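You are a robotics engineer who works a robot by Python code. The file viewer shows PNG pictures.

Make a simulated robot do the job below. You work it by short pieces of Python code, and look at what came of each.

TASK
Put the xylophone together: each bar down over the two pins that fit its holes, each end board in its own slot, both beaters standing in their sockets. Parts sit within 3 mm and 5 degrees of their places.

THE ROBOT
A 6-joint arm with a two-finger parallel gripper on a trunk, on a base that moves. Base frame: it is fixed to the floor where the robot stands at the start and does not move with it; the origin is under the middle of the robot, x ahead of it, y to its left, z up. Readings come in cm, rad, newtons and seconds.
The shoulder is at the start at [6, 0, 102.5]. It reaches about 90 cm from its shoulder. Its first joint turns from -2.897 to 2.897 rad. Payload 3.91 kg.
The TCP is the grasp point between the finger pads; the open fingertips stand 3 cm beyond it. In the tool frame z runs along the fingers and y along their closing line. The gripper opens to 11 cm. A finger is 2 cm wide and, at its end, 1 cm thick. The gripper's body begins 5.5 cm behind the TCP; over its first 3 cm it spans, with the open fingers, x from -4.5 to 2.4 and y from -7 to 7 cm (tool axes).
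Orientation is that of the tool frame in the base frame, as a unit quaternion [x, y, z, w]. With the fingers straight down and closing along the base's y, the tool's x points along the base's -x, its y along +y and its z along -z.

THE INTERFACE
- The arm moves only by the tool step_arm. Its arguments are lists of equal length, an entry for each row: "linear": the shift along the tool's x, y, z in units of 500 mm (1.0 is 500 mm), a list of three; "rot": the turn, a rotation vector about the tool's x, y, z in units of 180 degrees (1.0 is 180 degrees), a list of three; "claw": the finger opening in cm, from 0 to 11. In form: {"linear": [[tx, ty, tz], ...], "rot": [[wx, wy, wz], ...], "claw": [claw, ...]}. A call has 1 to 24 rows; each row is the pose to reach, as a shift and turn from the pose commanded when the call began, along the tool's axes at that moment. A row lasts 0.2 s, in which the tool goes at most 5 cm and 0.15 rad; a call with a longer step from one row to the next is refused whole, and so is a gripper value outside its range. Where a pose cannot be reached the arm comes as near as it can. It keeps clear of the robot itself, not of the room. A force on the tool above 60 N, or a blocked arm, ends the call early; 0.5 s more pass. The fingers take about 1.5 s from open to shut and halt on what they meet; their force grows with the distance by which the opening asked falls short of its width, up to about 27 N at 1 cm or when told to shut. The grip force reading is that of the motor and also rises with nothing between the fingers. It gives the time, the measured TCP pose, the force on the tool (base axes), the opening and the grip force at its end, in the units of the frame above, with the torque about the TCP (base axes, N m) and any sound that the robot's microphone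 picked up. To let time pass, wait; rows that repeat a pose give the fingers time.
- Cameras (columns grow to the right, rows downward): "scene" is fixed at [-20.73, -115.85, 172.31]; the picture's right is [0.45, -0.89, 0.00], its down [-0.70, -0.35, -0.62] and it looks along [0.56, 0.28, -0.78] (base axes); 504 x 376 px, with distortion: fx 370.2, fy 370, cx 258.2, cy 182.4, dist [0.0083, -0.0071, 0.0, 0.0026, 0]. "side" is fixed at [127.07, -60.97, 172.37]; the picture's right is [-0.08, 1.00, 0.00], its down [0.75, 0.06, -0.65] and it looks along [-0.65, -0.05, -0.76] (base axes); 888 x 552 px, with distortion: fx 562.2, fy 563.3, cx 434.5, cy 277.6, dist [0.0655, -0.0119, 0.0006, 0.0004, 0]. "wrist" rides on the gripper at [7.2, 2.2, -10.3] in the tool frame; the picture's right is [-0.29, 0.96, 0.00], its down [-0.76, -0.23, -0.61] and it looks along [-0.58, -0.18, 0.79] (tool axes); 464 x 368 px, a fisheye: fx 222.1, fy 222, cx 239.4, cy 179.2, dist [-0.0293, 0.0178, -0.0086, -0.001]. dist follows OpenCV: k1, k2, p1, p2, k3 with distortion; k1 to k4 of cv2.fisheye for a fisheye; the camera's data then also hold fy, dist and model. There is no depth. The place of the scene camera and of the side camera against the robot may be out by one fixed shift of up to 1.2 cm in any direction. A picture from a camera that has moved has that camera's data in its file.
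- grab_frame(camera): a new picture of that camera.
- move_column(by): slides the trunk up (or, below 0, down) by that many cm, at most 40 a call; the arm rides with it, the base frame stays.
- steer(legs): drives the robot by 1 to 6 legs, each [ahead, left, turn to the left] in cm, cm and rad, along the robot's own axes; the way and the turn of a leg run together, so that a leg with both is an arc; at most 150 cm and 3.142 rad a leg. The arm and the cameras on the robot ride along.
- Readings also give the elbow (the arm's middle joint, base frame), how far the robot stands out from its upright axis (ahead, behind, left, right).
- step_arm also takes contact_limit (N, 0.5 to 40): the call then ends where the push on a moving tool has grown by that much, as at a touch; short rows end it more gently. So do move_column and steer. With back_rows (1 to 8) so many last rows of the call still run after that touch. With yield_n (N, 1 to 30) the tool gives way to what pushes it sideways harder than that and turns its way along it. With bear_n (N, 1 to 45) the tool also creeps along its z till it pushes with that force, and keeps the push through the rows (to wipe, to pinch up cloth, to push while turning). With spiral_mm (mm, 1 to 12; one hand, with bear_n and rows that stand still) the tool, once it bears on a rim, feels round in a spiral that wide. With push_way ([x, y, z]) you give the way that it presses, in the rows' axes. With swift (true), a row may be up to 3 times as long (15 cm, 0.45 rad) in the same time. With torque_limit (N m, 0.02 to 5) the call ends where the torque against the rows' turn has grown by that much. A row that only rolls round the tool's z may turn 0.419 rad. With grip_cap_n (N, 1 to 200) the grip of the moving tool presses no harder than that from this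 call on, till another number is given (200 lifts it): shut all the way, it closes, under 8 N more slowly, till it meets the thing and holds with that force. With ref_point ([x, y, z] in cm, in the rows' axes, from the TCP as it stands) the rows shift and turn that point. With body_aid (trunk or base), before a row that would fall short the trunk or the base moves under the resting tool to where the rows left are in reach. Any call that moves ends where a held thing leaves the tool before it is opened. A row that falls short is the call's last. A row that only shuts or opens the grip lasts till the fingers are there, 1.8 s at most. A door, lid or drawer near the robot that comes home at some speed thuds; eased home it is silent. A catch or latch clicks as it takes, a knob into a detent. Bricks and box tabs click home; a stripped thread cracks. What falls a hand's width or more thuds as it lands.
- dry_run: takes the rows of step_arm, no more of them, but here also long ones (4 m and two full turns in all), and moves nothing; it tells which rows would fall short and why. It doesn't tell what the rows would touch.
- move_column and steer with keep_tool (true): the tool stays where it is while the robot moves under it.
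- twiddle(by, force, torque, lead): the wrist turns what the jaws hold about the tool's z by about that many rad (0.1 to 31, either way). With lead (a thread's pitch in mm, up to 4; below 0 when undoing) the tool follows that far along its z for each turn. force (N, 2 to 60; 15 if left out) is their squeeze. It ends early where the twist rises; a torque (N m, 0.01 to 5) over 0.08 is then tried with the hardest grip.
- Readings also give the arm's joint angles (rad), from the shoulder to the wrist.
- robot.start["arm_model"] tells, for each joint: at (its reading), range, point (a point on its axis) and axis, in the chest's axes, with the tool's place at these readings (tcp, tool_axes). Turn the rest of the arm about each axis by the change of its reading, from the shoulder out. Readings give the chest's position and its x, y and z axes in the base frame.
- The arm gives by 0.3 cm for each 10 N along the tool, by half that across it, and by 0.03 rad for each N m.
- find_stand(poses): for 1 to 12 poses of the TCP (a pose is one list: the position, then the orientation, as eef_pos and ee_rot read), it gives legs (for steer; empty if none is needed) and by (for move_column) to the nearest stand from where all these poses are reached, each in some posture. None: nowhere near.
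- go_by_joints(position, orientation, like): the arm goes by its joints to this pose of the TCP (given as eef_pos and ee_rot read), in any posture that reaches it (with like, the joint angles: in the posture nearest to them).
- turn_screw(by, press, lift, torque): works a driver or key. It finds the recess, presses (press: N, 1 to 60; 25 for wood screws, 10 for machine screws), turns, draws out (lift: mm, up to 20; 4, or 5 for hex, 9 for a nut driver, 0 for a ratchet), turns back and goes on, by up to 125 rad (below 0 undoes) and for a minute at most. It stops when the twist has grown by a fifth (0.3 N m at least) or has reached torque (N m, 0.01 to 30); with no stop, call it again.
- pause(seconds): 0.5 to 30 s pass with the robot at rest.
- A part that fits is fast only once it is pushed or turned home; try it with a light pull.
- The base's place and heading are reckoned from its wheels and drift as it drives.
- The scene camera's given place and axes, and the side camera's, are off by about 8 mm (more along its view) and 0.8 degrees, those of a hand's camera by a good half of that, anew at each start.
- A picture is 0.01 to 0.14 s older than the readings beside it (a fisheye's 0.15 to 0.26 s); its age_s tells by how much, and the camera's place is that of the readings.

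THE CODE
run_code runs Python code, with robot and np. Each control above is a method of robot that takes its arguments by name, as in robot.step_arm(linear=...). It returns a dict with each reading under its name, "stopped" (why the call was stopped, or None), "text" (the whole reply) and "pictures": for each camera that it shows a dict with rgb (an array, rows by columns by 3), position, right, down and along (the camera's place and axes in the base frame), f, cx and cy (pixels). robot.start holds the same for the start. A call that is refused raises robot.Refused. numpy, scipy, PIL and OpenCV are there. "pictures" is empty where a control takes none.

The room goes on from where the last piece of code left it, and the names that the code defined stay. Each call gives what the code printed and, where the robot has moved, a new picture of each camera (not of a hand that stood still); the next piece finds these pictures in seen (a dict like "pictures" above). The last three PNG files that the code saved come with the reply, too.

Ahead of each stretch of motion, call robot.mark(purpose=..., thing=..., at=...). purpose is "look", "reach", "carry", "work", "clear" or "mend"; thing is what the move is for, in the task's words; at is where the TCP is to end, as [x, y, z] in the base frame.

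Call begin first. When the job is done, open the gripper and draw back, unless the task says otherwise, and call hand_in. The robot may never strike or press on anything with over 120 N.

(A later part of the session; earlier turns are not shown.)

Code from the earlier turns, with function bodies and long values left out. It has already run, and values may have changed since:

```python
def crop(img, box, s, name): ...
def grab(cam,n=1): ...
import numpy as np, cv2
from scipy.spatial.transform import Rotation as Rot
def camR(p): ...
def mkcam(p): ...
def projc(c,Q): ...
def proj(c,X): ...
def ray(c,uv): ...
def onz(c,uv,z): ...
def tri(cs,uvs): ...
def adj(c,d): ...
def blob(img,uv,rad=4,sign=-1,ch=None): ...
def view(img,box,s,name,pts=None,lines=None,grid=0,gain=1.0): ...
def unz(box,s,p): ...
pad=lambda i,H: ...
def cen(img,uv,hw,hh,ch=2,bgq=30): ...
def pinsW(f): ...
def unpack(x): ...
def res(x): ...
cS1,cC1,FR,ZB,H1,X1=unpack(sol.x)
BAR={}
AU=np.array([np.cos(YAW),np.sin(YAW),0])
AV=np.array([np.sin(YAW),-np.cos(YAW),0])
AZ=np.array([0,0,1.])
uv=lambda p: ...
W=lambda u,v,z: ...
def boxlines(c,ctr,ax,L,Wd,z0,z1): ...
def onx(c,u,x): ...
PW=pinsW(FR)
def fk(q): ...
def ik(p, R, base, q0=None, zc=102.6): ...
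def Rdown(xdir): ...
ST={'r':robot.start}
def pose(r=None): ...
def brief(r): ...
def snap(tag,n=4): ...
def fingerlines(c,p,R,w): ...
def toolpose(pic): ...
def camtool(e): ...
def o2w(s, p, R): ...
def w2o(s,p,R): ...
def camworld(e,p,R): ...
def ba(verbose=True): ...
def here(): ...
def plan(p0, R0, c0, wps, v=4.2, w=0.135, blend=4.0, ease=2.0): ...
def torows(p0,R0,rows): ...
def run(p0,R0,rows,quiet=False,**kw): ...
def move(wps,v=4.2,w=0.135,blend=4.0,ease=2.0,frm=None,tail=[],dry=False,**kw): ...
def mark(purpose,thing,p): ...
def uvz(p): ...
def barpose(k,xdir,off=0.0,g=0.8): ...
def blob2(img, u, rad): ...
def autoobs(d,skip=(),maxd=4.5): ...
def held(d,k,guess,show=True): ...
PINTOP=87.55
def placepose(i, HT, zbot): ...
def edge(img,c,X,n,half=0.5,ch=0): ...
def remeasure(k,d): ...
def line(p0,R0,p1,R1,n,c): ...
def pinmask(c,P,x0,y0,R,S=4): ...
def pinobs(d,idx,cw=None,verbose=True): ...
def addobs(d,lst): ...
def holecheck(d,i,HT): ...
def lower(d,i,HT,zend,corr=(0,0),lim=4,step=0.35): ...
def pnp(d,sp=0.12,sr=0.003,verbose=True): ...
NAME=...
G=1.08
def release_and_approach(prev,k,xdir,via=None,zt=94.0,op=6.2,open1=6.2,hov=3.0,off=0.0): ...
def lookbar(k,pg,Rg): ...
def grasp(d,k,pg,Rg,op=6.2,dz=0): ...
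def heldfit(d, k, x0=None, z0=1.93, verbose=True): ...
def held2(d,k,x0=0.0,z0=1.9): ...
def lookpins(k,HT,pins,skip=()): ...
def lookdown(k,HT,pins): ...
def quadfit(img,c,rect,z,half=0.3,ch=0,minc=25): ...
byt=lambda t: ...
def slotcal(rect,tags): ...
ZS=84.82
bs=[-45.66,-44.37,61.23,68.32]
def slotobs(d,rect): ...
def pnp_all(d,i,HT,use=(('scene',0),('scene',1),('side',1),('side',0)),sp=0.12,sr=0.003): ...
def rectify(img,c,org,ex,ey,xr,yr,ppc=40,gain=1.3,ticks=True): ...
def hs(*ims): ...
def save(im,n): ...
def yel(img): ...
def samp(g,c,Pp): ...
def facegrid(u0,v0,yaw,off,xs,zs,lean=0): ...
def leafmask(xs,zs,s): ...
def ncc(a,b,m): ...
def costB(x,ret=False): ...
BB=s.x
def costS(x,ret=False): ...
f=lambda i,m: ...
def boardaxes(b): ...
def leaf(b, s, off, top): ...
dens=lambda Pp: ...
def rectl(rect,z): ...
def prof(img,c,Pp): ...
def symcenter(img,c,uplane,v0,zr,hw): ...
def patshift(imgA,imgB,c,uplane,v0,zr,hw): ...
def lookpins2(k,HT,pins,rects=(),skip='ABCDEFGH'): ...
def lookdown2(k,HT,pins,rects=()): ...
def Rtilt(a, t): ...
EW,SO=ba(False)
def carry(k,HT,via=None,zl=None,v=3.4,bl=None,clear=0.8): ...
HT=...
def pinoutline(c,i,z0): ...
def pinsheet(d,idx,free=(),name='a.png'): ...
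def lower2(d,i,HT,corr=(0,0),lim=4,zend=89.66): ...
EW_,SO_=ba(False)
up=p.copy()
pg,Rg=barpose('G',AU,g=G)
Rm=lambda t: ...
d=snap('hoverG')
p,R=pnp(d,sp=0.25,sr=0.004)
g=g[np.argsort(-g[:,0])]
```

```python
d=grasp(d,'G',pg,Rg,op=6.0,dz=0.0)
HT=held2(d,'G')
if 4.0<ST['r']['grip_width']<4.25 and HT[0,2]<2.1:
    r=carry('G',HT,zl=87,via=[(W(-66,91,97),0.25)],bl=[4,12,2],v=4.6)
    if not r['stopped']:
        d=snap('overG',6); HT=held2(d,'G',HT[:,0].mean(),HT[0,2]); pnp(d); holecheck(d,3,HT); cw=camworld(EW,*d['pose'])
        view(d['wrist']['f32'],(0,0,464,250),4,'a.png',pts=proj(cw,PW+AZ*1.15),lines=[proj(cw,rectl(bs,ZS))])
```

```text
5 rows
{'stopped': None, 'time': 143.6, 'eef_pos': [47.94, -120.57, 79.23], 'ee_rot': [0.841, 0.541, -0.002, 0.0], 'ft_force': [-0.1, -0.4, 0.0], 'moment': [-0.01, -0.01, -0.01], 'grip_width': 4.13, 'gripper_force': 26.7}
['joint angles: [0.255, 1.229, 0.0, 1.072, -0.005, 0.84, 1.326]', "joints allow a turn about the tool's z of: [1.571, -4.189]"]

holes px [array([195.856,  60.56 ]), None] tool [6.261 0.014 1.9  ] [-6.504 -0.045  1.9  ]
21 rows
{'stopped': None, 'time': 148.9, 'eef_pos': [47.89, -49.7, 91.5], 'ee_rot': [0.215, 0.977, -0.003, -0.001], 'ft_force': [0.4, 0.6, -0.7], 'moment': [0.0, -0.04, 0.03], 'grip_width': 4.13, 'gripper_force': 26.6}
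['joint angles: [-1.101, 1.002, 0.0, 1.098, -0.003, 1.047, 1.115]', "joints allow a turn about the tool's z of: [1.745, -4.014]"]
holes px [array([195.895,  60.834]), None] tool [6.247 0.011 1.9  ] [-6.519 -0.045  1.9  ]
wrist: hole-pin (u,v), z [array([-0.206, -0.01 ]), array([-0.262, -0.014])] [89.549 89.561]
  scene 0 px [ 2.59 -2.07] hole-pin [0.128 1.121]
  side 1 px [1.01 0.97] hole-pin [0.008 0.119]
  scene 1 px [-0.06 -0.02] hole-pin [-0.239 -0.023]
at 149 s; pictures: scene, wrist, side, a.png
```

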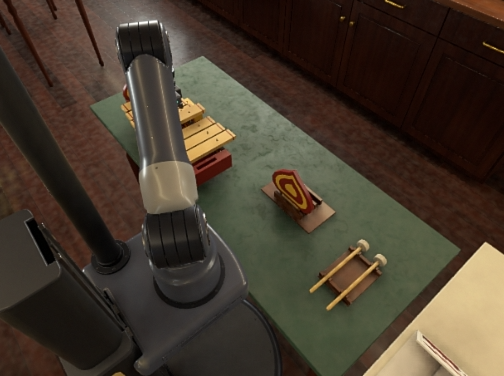

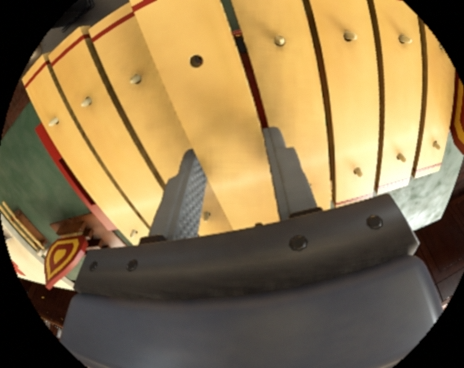

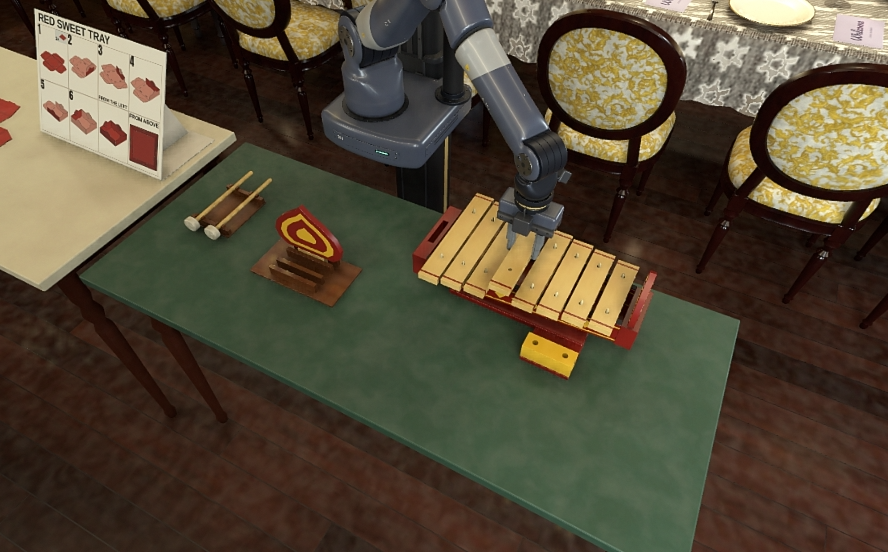

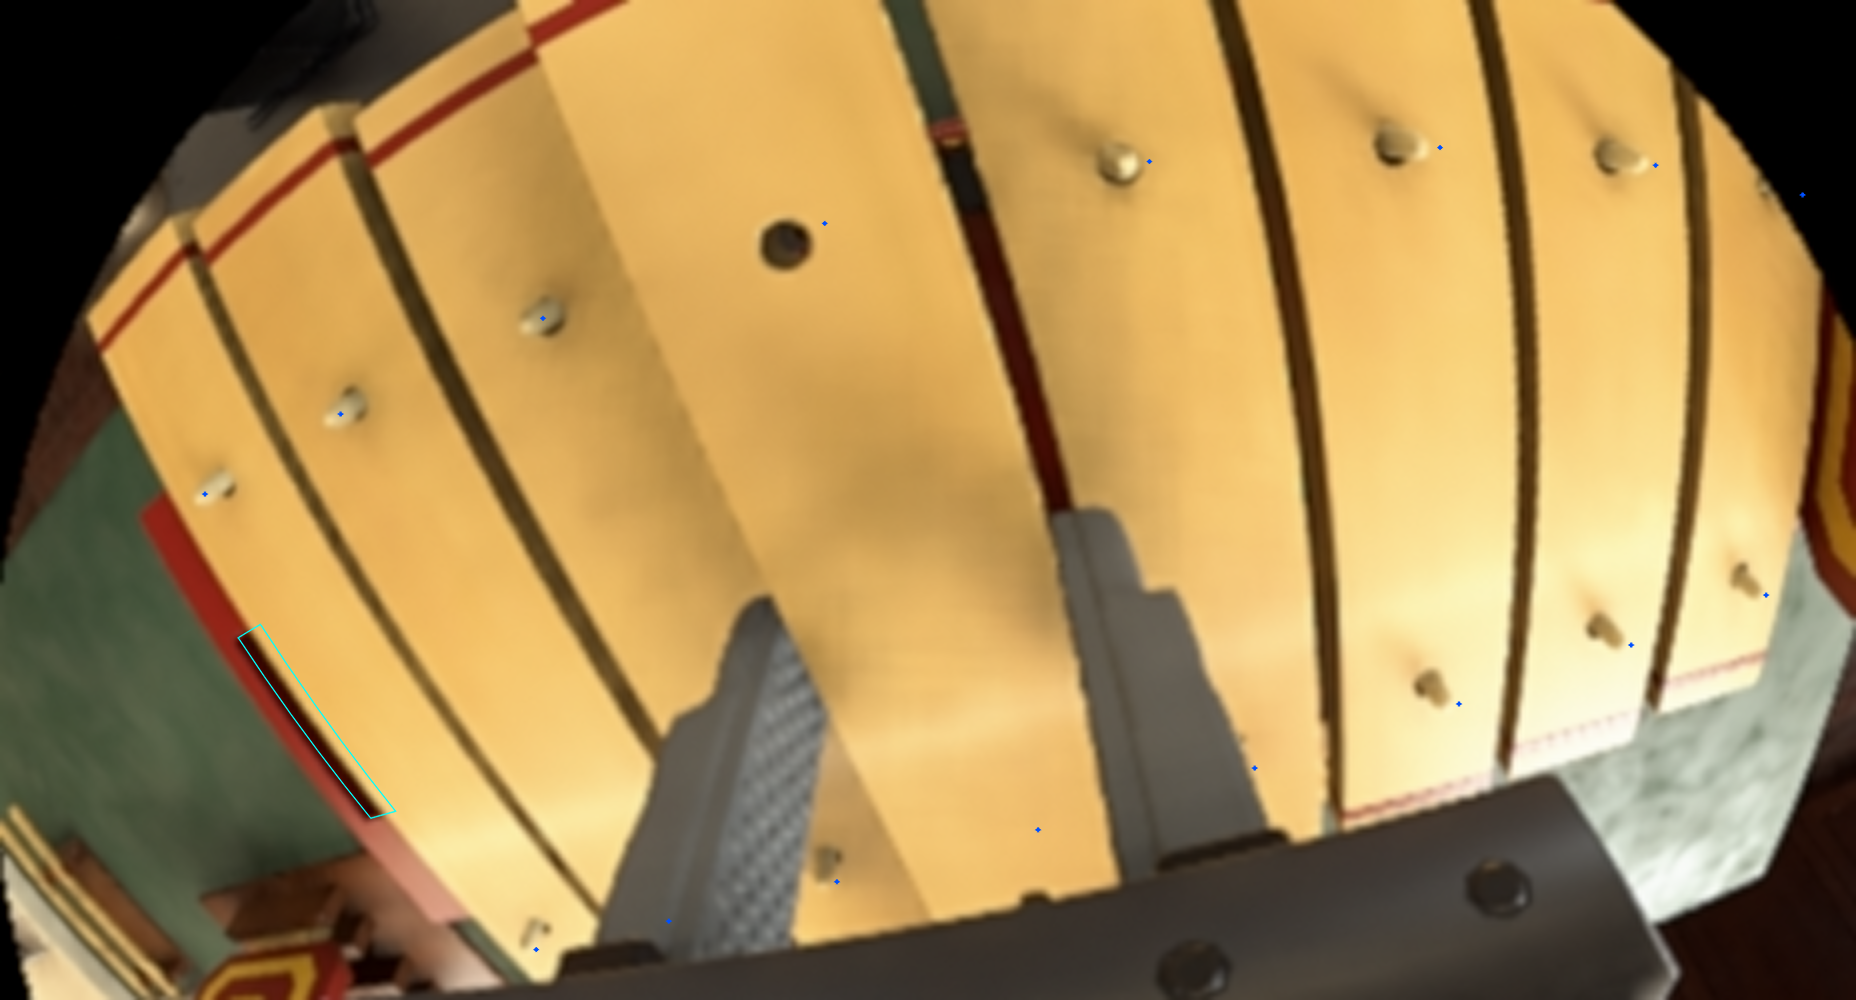

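```python
mid={0:(212,490),1:(343,409),2:(541,317),4:(1121,163),5:(1403,147),6:(1622,158),13:(1434,690),14:(1607,632),15:(1746,581),10:(824,864),8:(531,934)}
d['obs']=(np.array([PW[i]+AZ*0.62 for i in mid]),np.array([unz((0,0),4,u) for u in mid.values()]))
pnp(d,sp=0.3,sr=0.003); cw=camworld(EW,*d['pose']); print((proj(cw,d['obs'][0])-d['obs'][1]).T)
holecheck(d,3,HT); pinsheet(d,[1,2,4,5,6,13,14,10],name='a.png')
p,R=d['pose']; zt=(p+HT@R.T)[:,2].mean(); u3=uv(PW[3])[0]
S8=grab('side',10)
a=rectify(S8['f32'],cS1,AZ*zt,AU,-AV,(u3-5,u3+5),(-79,-59),50,1.15)
b=rectify(d['wrist']['f32'],cw,AZ*zt,AU,-AV,(u3-5,u3+5),(-75,-55),50,1.15)
for im in (a,b):
    for u in (-2.1,0,2.1): cv2.line(im,(int((u+5)*50),0),(int((u+5)*50),a.shape[0]),(0,255,255),1)
save(hs(a,b),'b.png'); print(uv(PW[3]),uv(PW[11]))
```

```text
pnp 11 pts rms 0.33 shift [0.338 0.018 0.054] [ 0.068 -0.048 -0.004] at [-25.664  64.674  91.509]
[[-0.057  0.416 -0.31  -0.463  0.347  0.041  0.023 -0.103 -0.637  0.264  0.356]
 [-0.65   0.095  0.021 -0.098 -0.583  0.137 -0.098 -0.017  0.514  0.212  0.106]]
wrist: hole-pin (u,v), z [array([0.135, 0.009]), array([0.079, 0.004])] [89.601 89.617]
  scene 0 px [ 2.88 -1.61] hole-pin [0.222 1.107]
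  side 1 px [-0.61  0.45] hole-pin [0.023 0.166]
  scene 1 px [0.47 0.65] hole-pin [-0.3   -0.052]
[-25.795  58.421] [-25.795  71.191]
at 149 s; pictures: a.png, b.png
```

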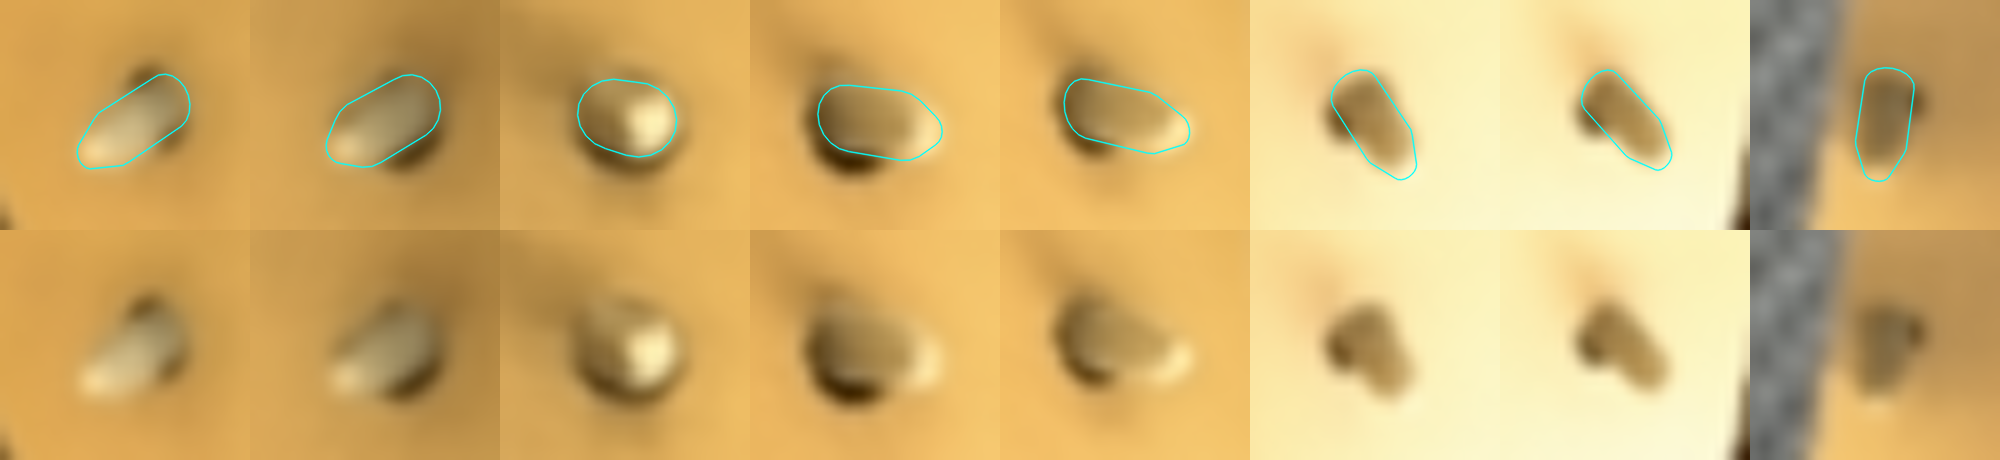

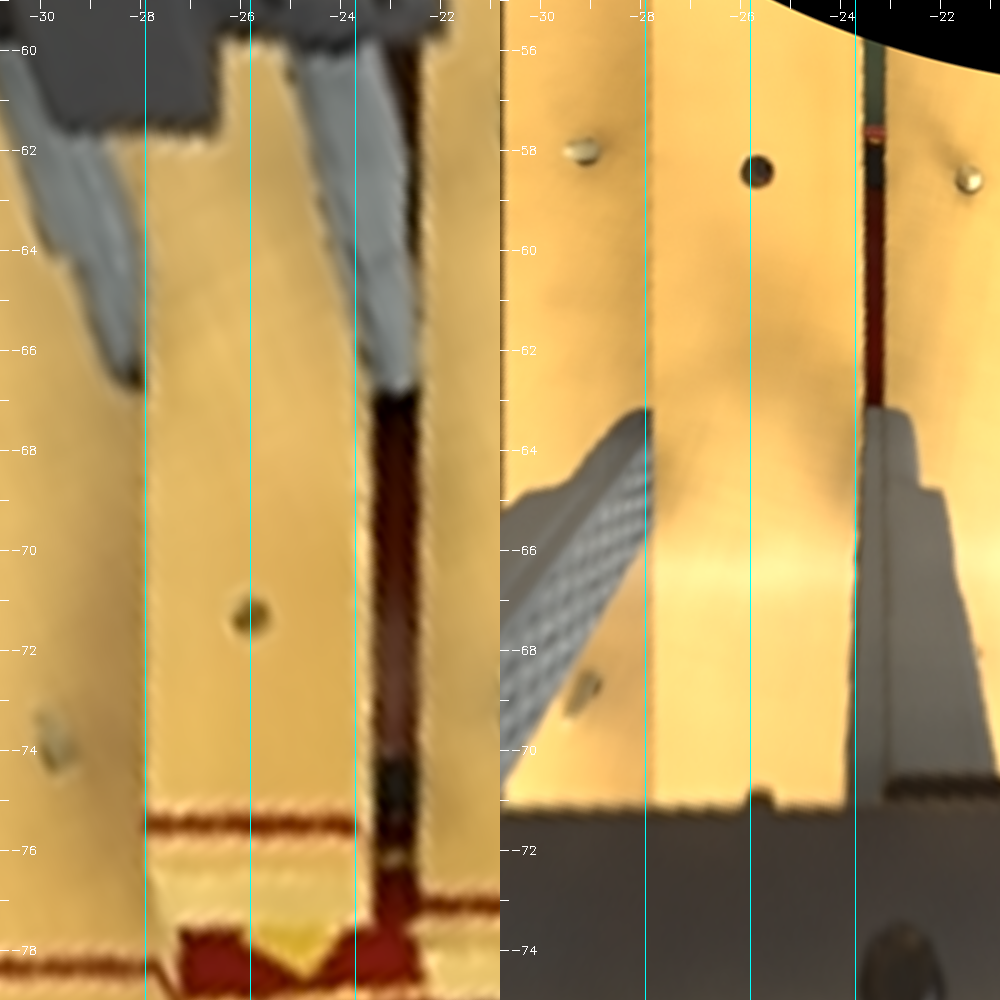

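```python
HT[1,1]=0.005
r=lower2(d,3,HT,corr=(0.045,-0.03))
d=snap('downG'); p,R=pnp(d); print(uvz(p)); held2(d,'G',HT[:,0].mean(),HT[0,2])
view(d['wrist']['f32'],(0,0,464,250),3,'a.png')
view(d['side']['f32'],(460,220,580,320),9,'b.png',gain=1.1)
```

```text
9 rows
{'stopped': None, 'time': 151.0, 'eef_pos': [47.83, -49.64, 89.68], 'ee_rot': [0.214, 0.977, 0.0, -0.001], 'ft_force': [0.6, 2.9, 1.3], 'moment': [0.02, 0.06, -0.12], 'grip_width': 4.13, 'gripper_force': 26.7}
['joint angles: [-1.1, 1.028, 0.0, 1.108, 0.003, 1.004, 1.108]', "joints allow a turn about the tool's z of: [1.92, -4.014]"]
[-26.015  64.625  89.632]
holes px [array([195.969,  60.728]), None] tool [6.251 0.016 1.9  ] [-6.515 -0.045  1.9  ]
at 151 s; pictures: scene, wrist, side, a.png, b.png
```

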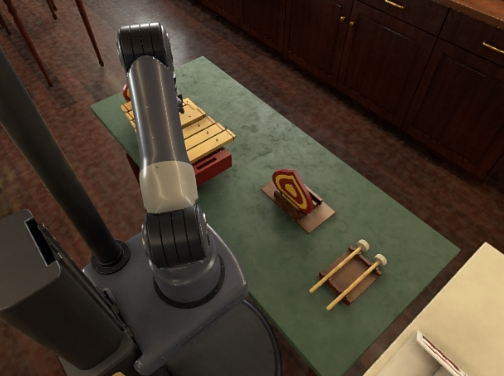

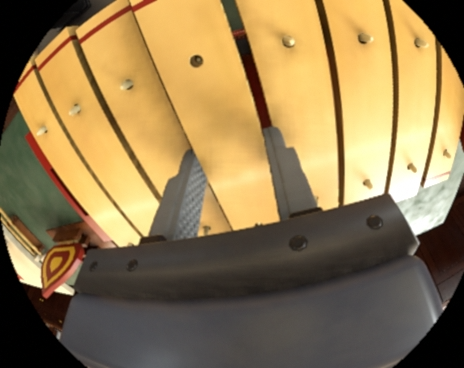

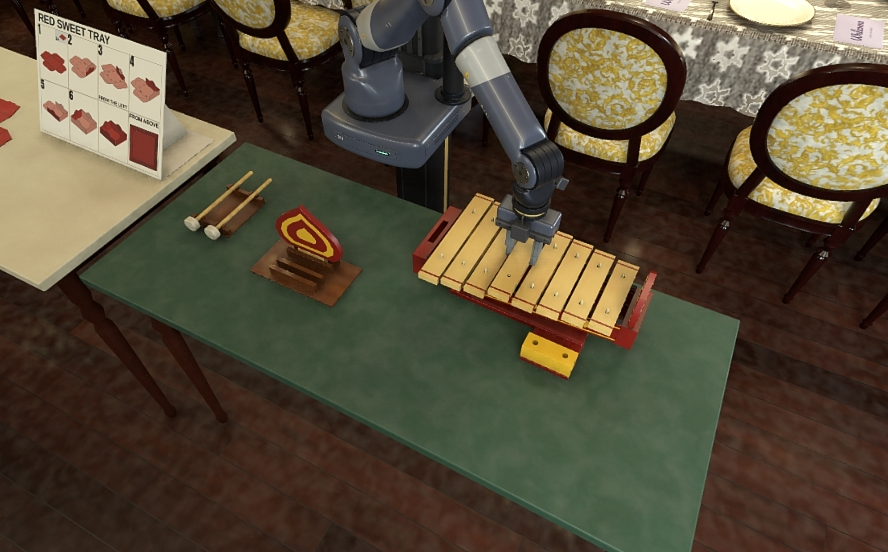

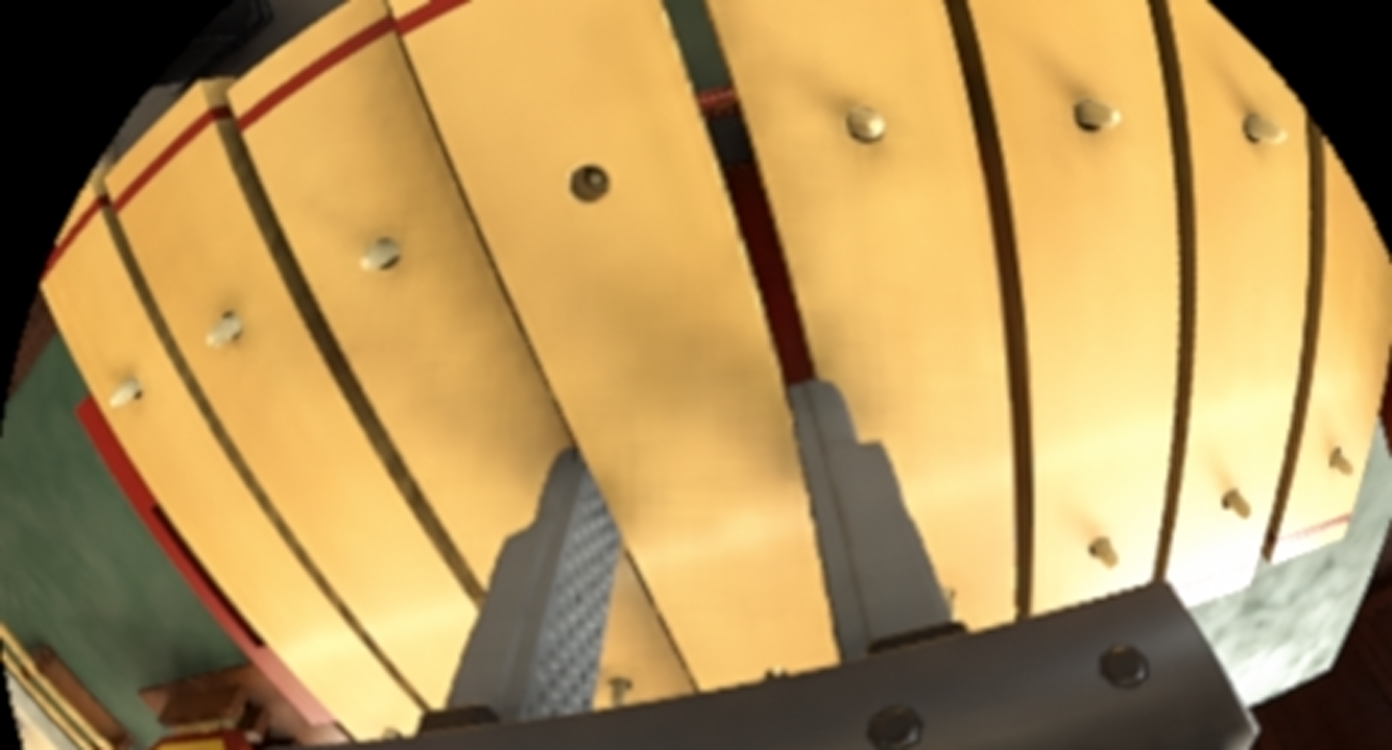

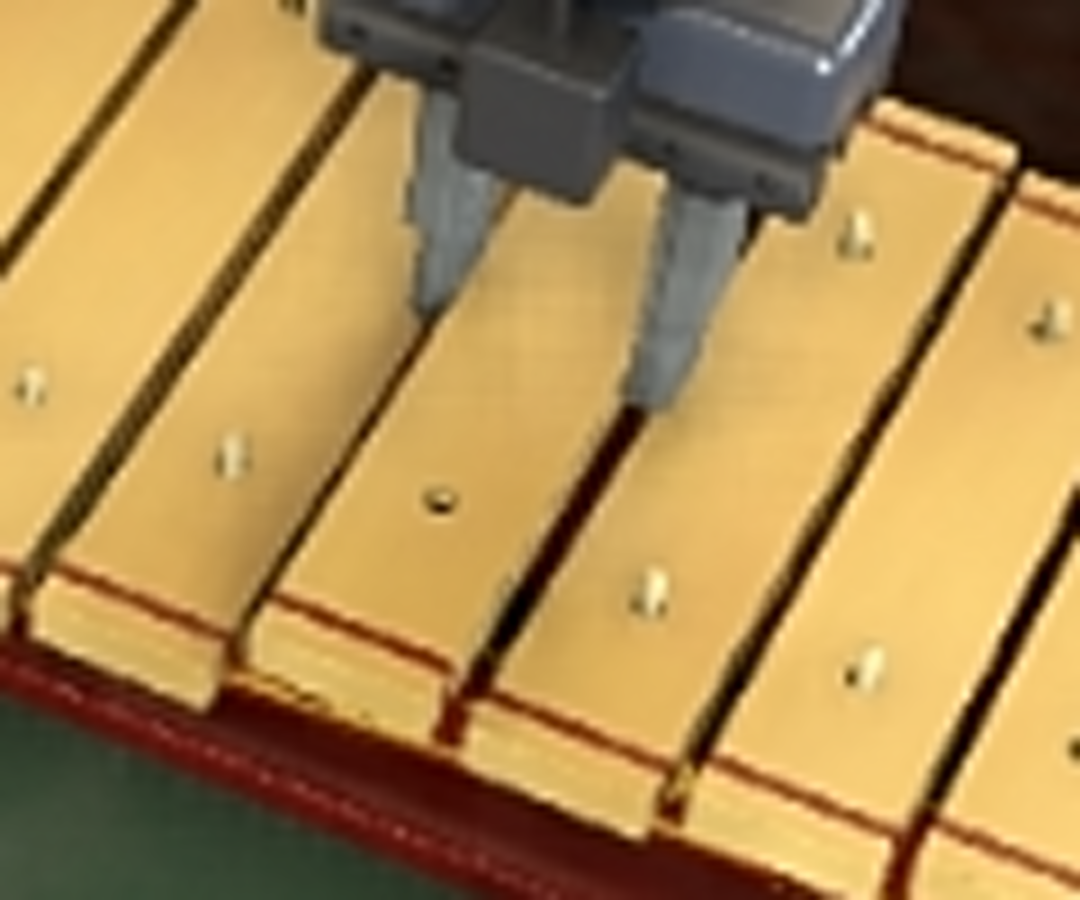

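```python
p,R=d['pose']; up=p.copy(); up[2]=96
mark('clear',NAME['G'],up)
run(p,R,[(p+AZ*0.05,R,5.4)])
d1=snap('relG'); view(d1['wrist']['f32'],(0,0,464,250),3,'b.png')
pg=W(-69.27,78.98,90.2); Rg=Rdown(boardaxes(BB))
Rm=lambda t:R@Rot.from_rotvec(Rot.from_matrix(R.T@Rg).as_rotvec()*t).as_matrix()
mark('reach','big end board',pg)
move([(up,R,5.4),(pg+AZ*9.5,Rg,3.6),(pg+AZ*6.3,Rg,3.6)],frm=(p+AZ*0.05,R),blend=[3,2.5],v=4.6,w=0.142)
d=snap('hoverBB'); p,R=pnp(d); cw=camworld(EW,p,R)
view(d['wrist']['f32'],(60,0,400,250),5,'a.png',gain=1.2,lines=[proj(cw,dens(leaf(BB,1,o,0))) for o in (0.6,-0.6)]+[proj(cw,np.array([[1,0,-3],[1,0,3]])@R.T+p)])
print(uvz(p),np.degrees(Rot.from_matrix(Rg@R.T).as_rotvec()))
```

```text
1 rows
{'stopped': None, 'time': 151.6, 'eef_pos': [47.83, -49.65, 89.68], 'ee_rot': [0.214, 0.977, 0.0, -0.001], 'ft_force': [1.2, -0.1, 2.0], 'moment': [-0.03, -0.02, -0.04], 'grip_width': 5.44, 'gripper_force': 0.0}
['joint angles: [-1.1, 1.028, 0.0, 1.108, 0.002, 1.004, 1.11]', "joints allow a turn about the tool's z of: [1.92, -4.014]"]
15 rows
{'stopped': None, 'time': 155.0, 'eef_pos': [42.76, -95.05, 96.48], 'ee_rot': [0.837, 0.547, 0.001, 0.001], 'ft_force': [0.9, -0.5, -0.7], 'moment': [-0.01, 0.01, 0.02], 'grip_width': 3.59, 'gripper_force': 0.0}
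['joint angles: [-0.173, 0.569, 0.0, 1.738, 0.0, 0.831, 1.737]', "joints allow a turn about the tool's z of: [1.222, -4.712]"]
[-69.283  79.134  96.48 ] [ 0.141  0.296 -0.017]
at 155 s; pictures: scene, wrist, side, b.png, a.png
```

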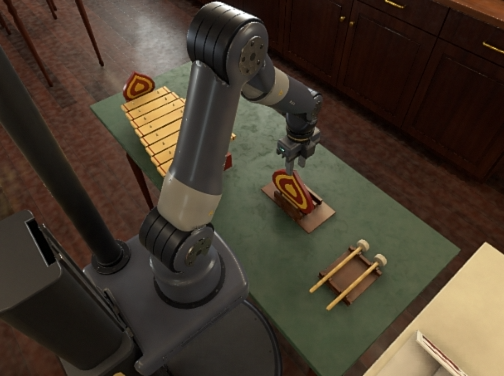

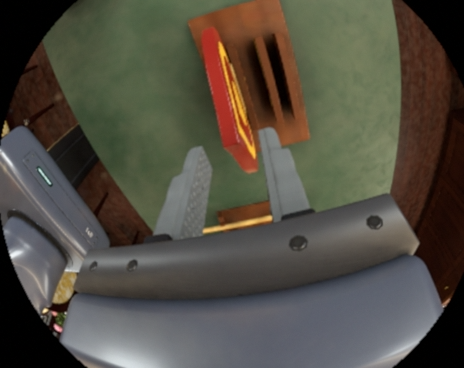

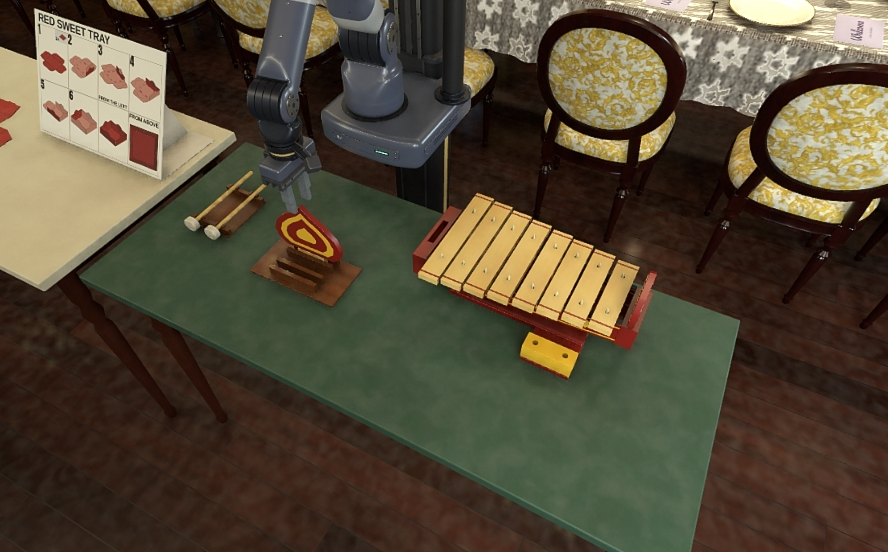

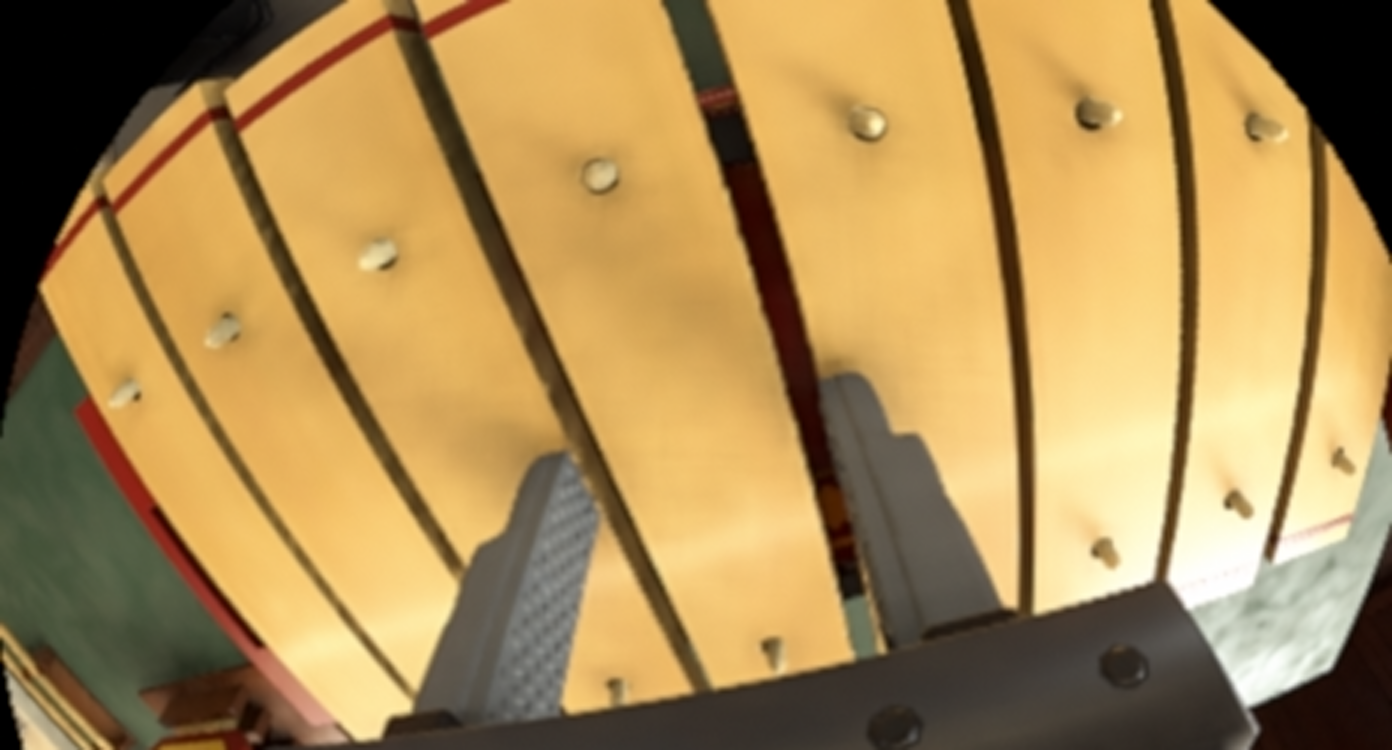

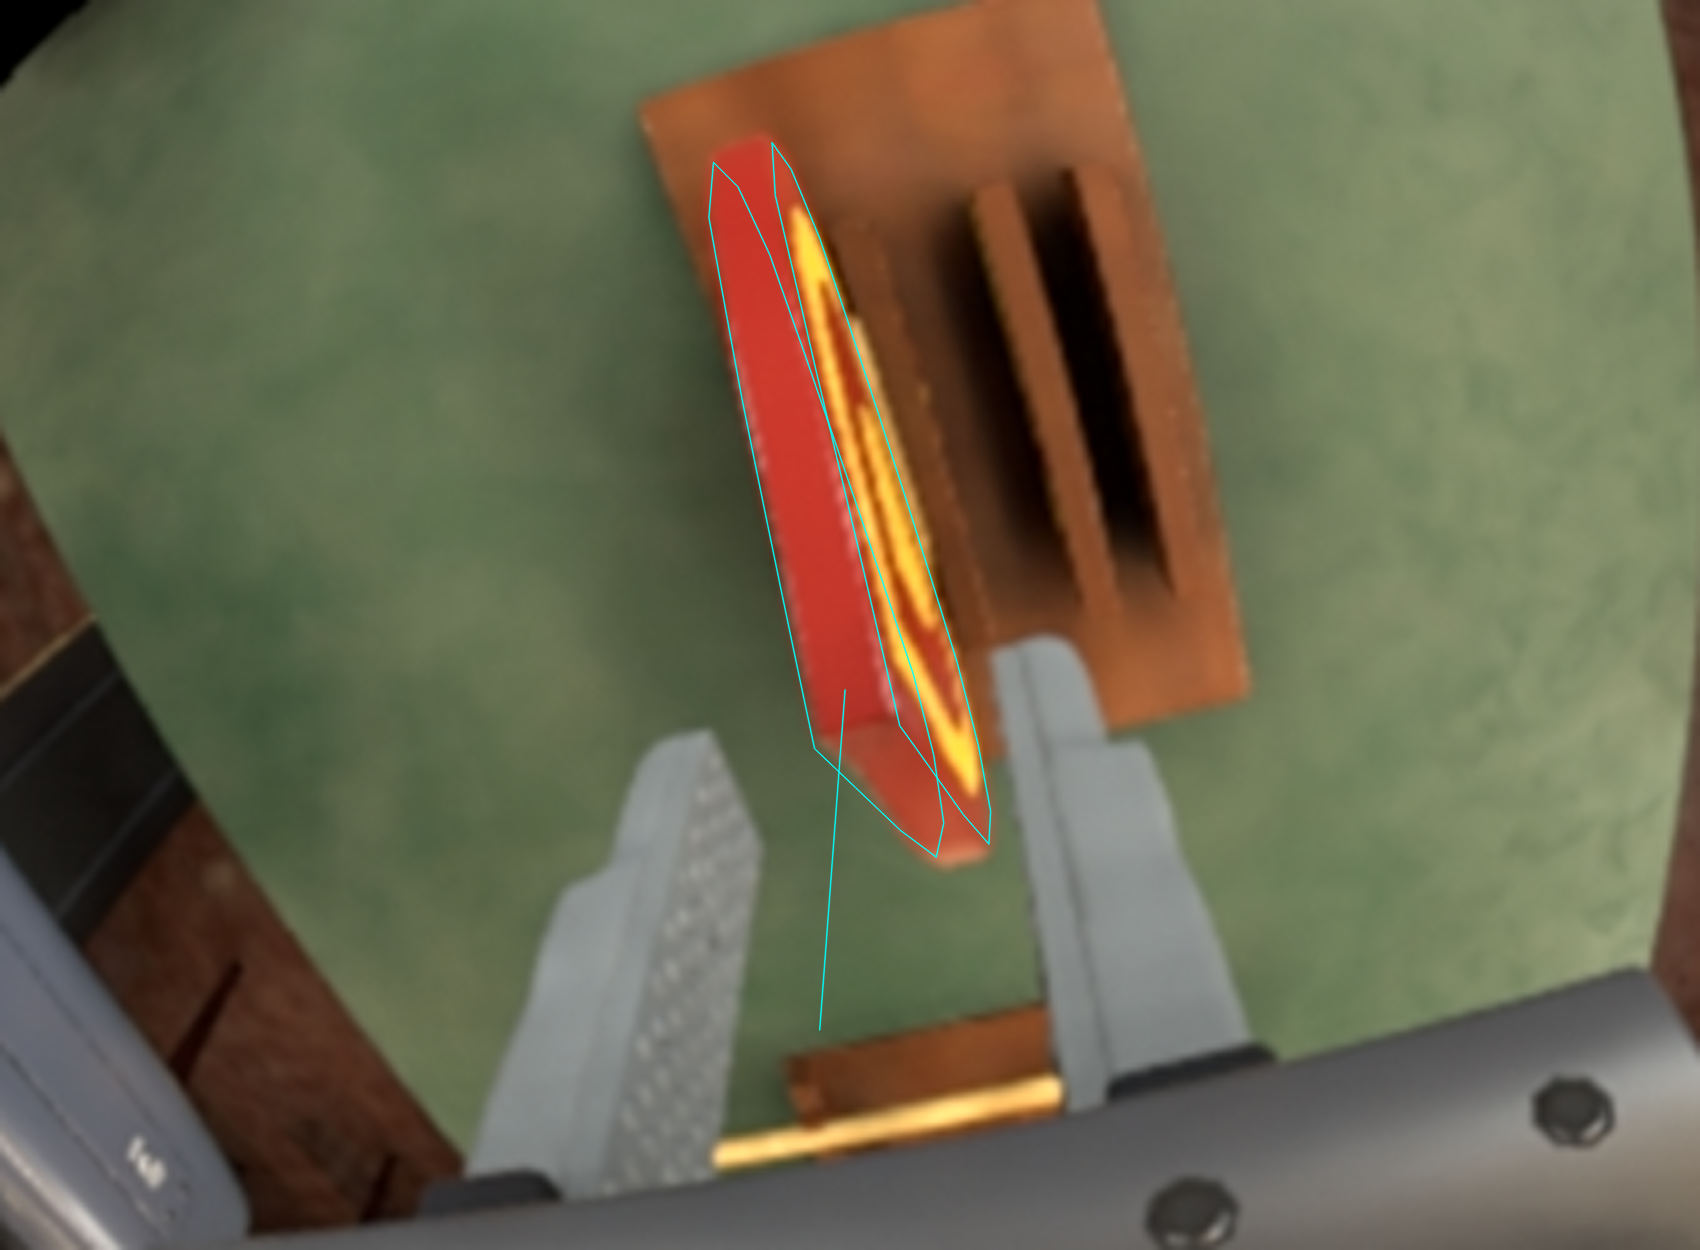

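```python
p,R=d['pose']
r=move([(pg,Rg,3.6)],frm=(p,R),v=1.9,ease=1.5,tail=[0])
d=snap('gripBB'); p,R=pnp(d); print(uvz(p),np.degrees(Rot.from_matrix(Rg@R.T).as_rotvec()))
if 1.05<r['grip_width']<1.3:
    ZT=p[2]-76.45; Rp=Rdown(-AV); pp=W(-45.02,64.78,ZS+0.9+ZT)
    mark('carry','big end board',pp)
    r=move([(p+AZ*11,R,0),(pp+AZ*3.8,Rp,0),(pp,Rp,0)],frm=(p,R),blend=[5,2.0],v=3.6,ease=3.0,w=0.135)
    d=snap('overBB',10); p,R=pnp(d); cw=camworld(EW,p,R)
    ten=dens(np.array([[3.4,0.6,ZT-3.1],[3.4,0.6,ZT],[-3.4,0.6,ZT],[-3.4,0.6,ZT-3.1]]))
    view(d['wrist']['f32'],(150,10,380,220),6,'a.png',gain=1.2,lines=[proj(cw,p+ten@R.T),proj(cw,rectl(bs,ZS))],pts=proj(cw,PW+AZ*0.62))
    view(d['side']['f32'],(395,150,495,285),9,'b.png',gain=1.3,grid=10)
    view(d['scene']['f32'],(160,80,260,200),9,'c.png',gain=1.3,grid=10)
```

```text
6 rows
{'stopped': None, 'time': 157.2, 'eef_pos': [42.71, -94.91, 90.16], 'ee_rot': [0.837, 0.547, -0.001, -0.003], 'ft_force': [0.5, 0.5, -0.6], 'moment': [-0.03, 0.01, 0.02], 'grip_width': 1.19, 'gripper_force': 26.9}
['joint angles: [-0.175, 0.714, 0.0, 1.763, 0.003, 0.668, 1.735]', "joints allow a turn about the tool's z of: [1.222, -4.712]"]
[-69.236  78.898  90.029] [-0.094 -0.101 -0.173]
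18 rows
{'stopped': None, 'time': 161.2, 'eef_pos': [40.05, -67.02, 99.42], 'ee_rot': [0.215, 0.977, 0.0, -0.003], 'ft_force': [0.6, -0.3, -1.3], 'moment': [0.01, 0.02, -0.01], 'grip_width': 1.19, 'gripper_force': 27.3}
['joint angles: [-0.887, 0.518, 0.0, 1.695, 0.005, 0.932, 0.895]', "joints allow a turn about the tool's z of: [2.094, -3.84]"]
at 161 s; pictures: scene, wrist, side, a.png, b.png, c.png
```

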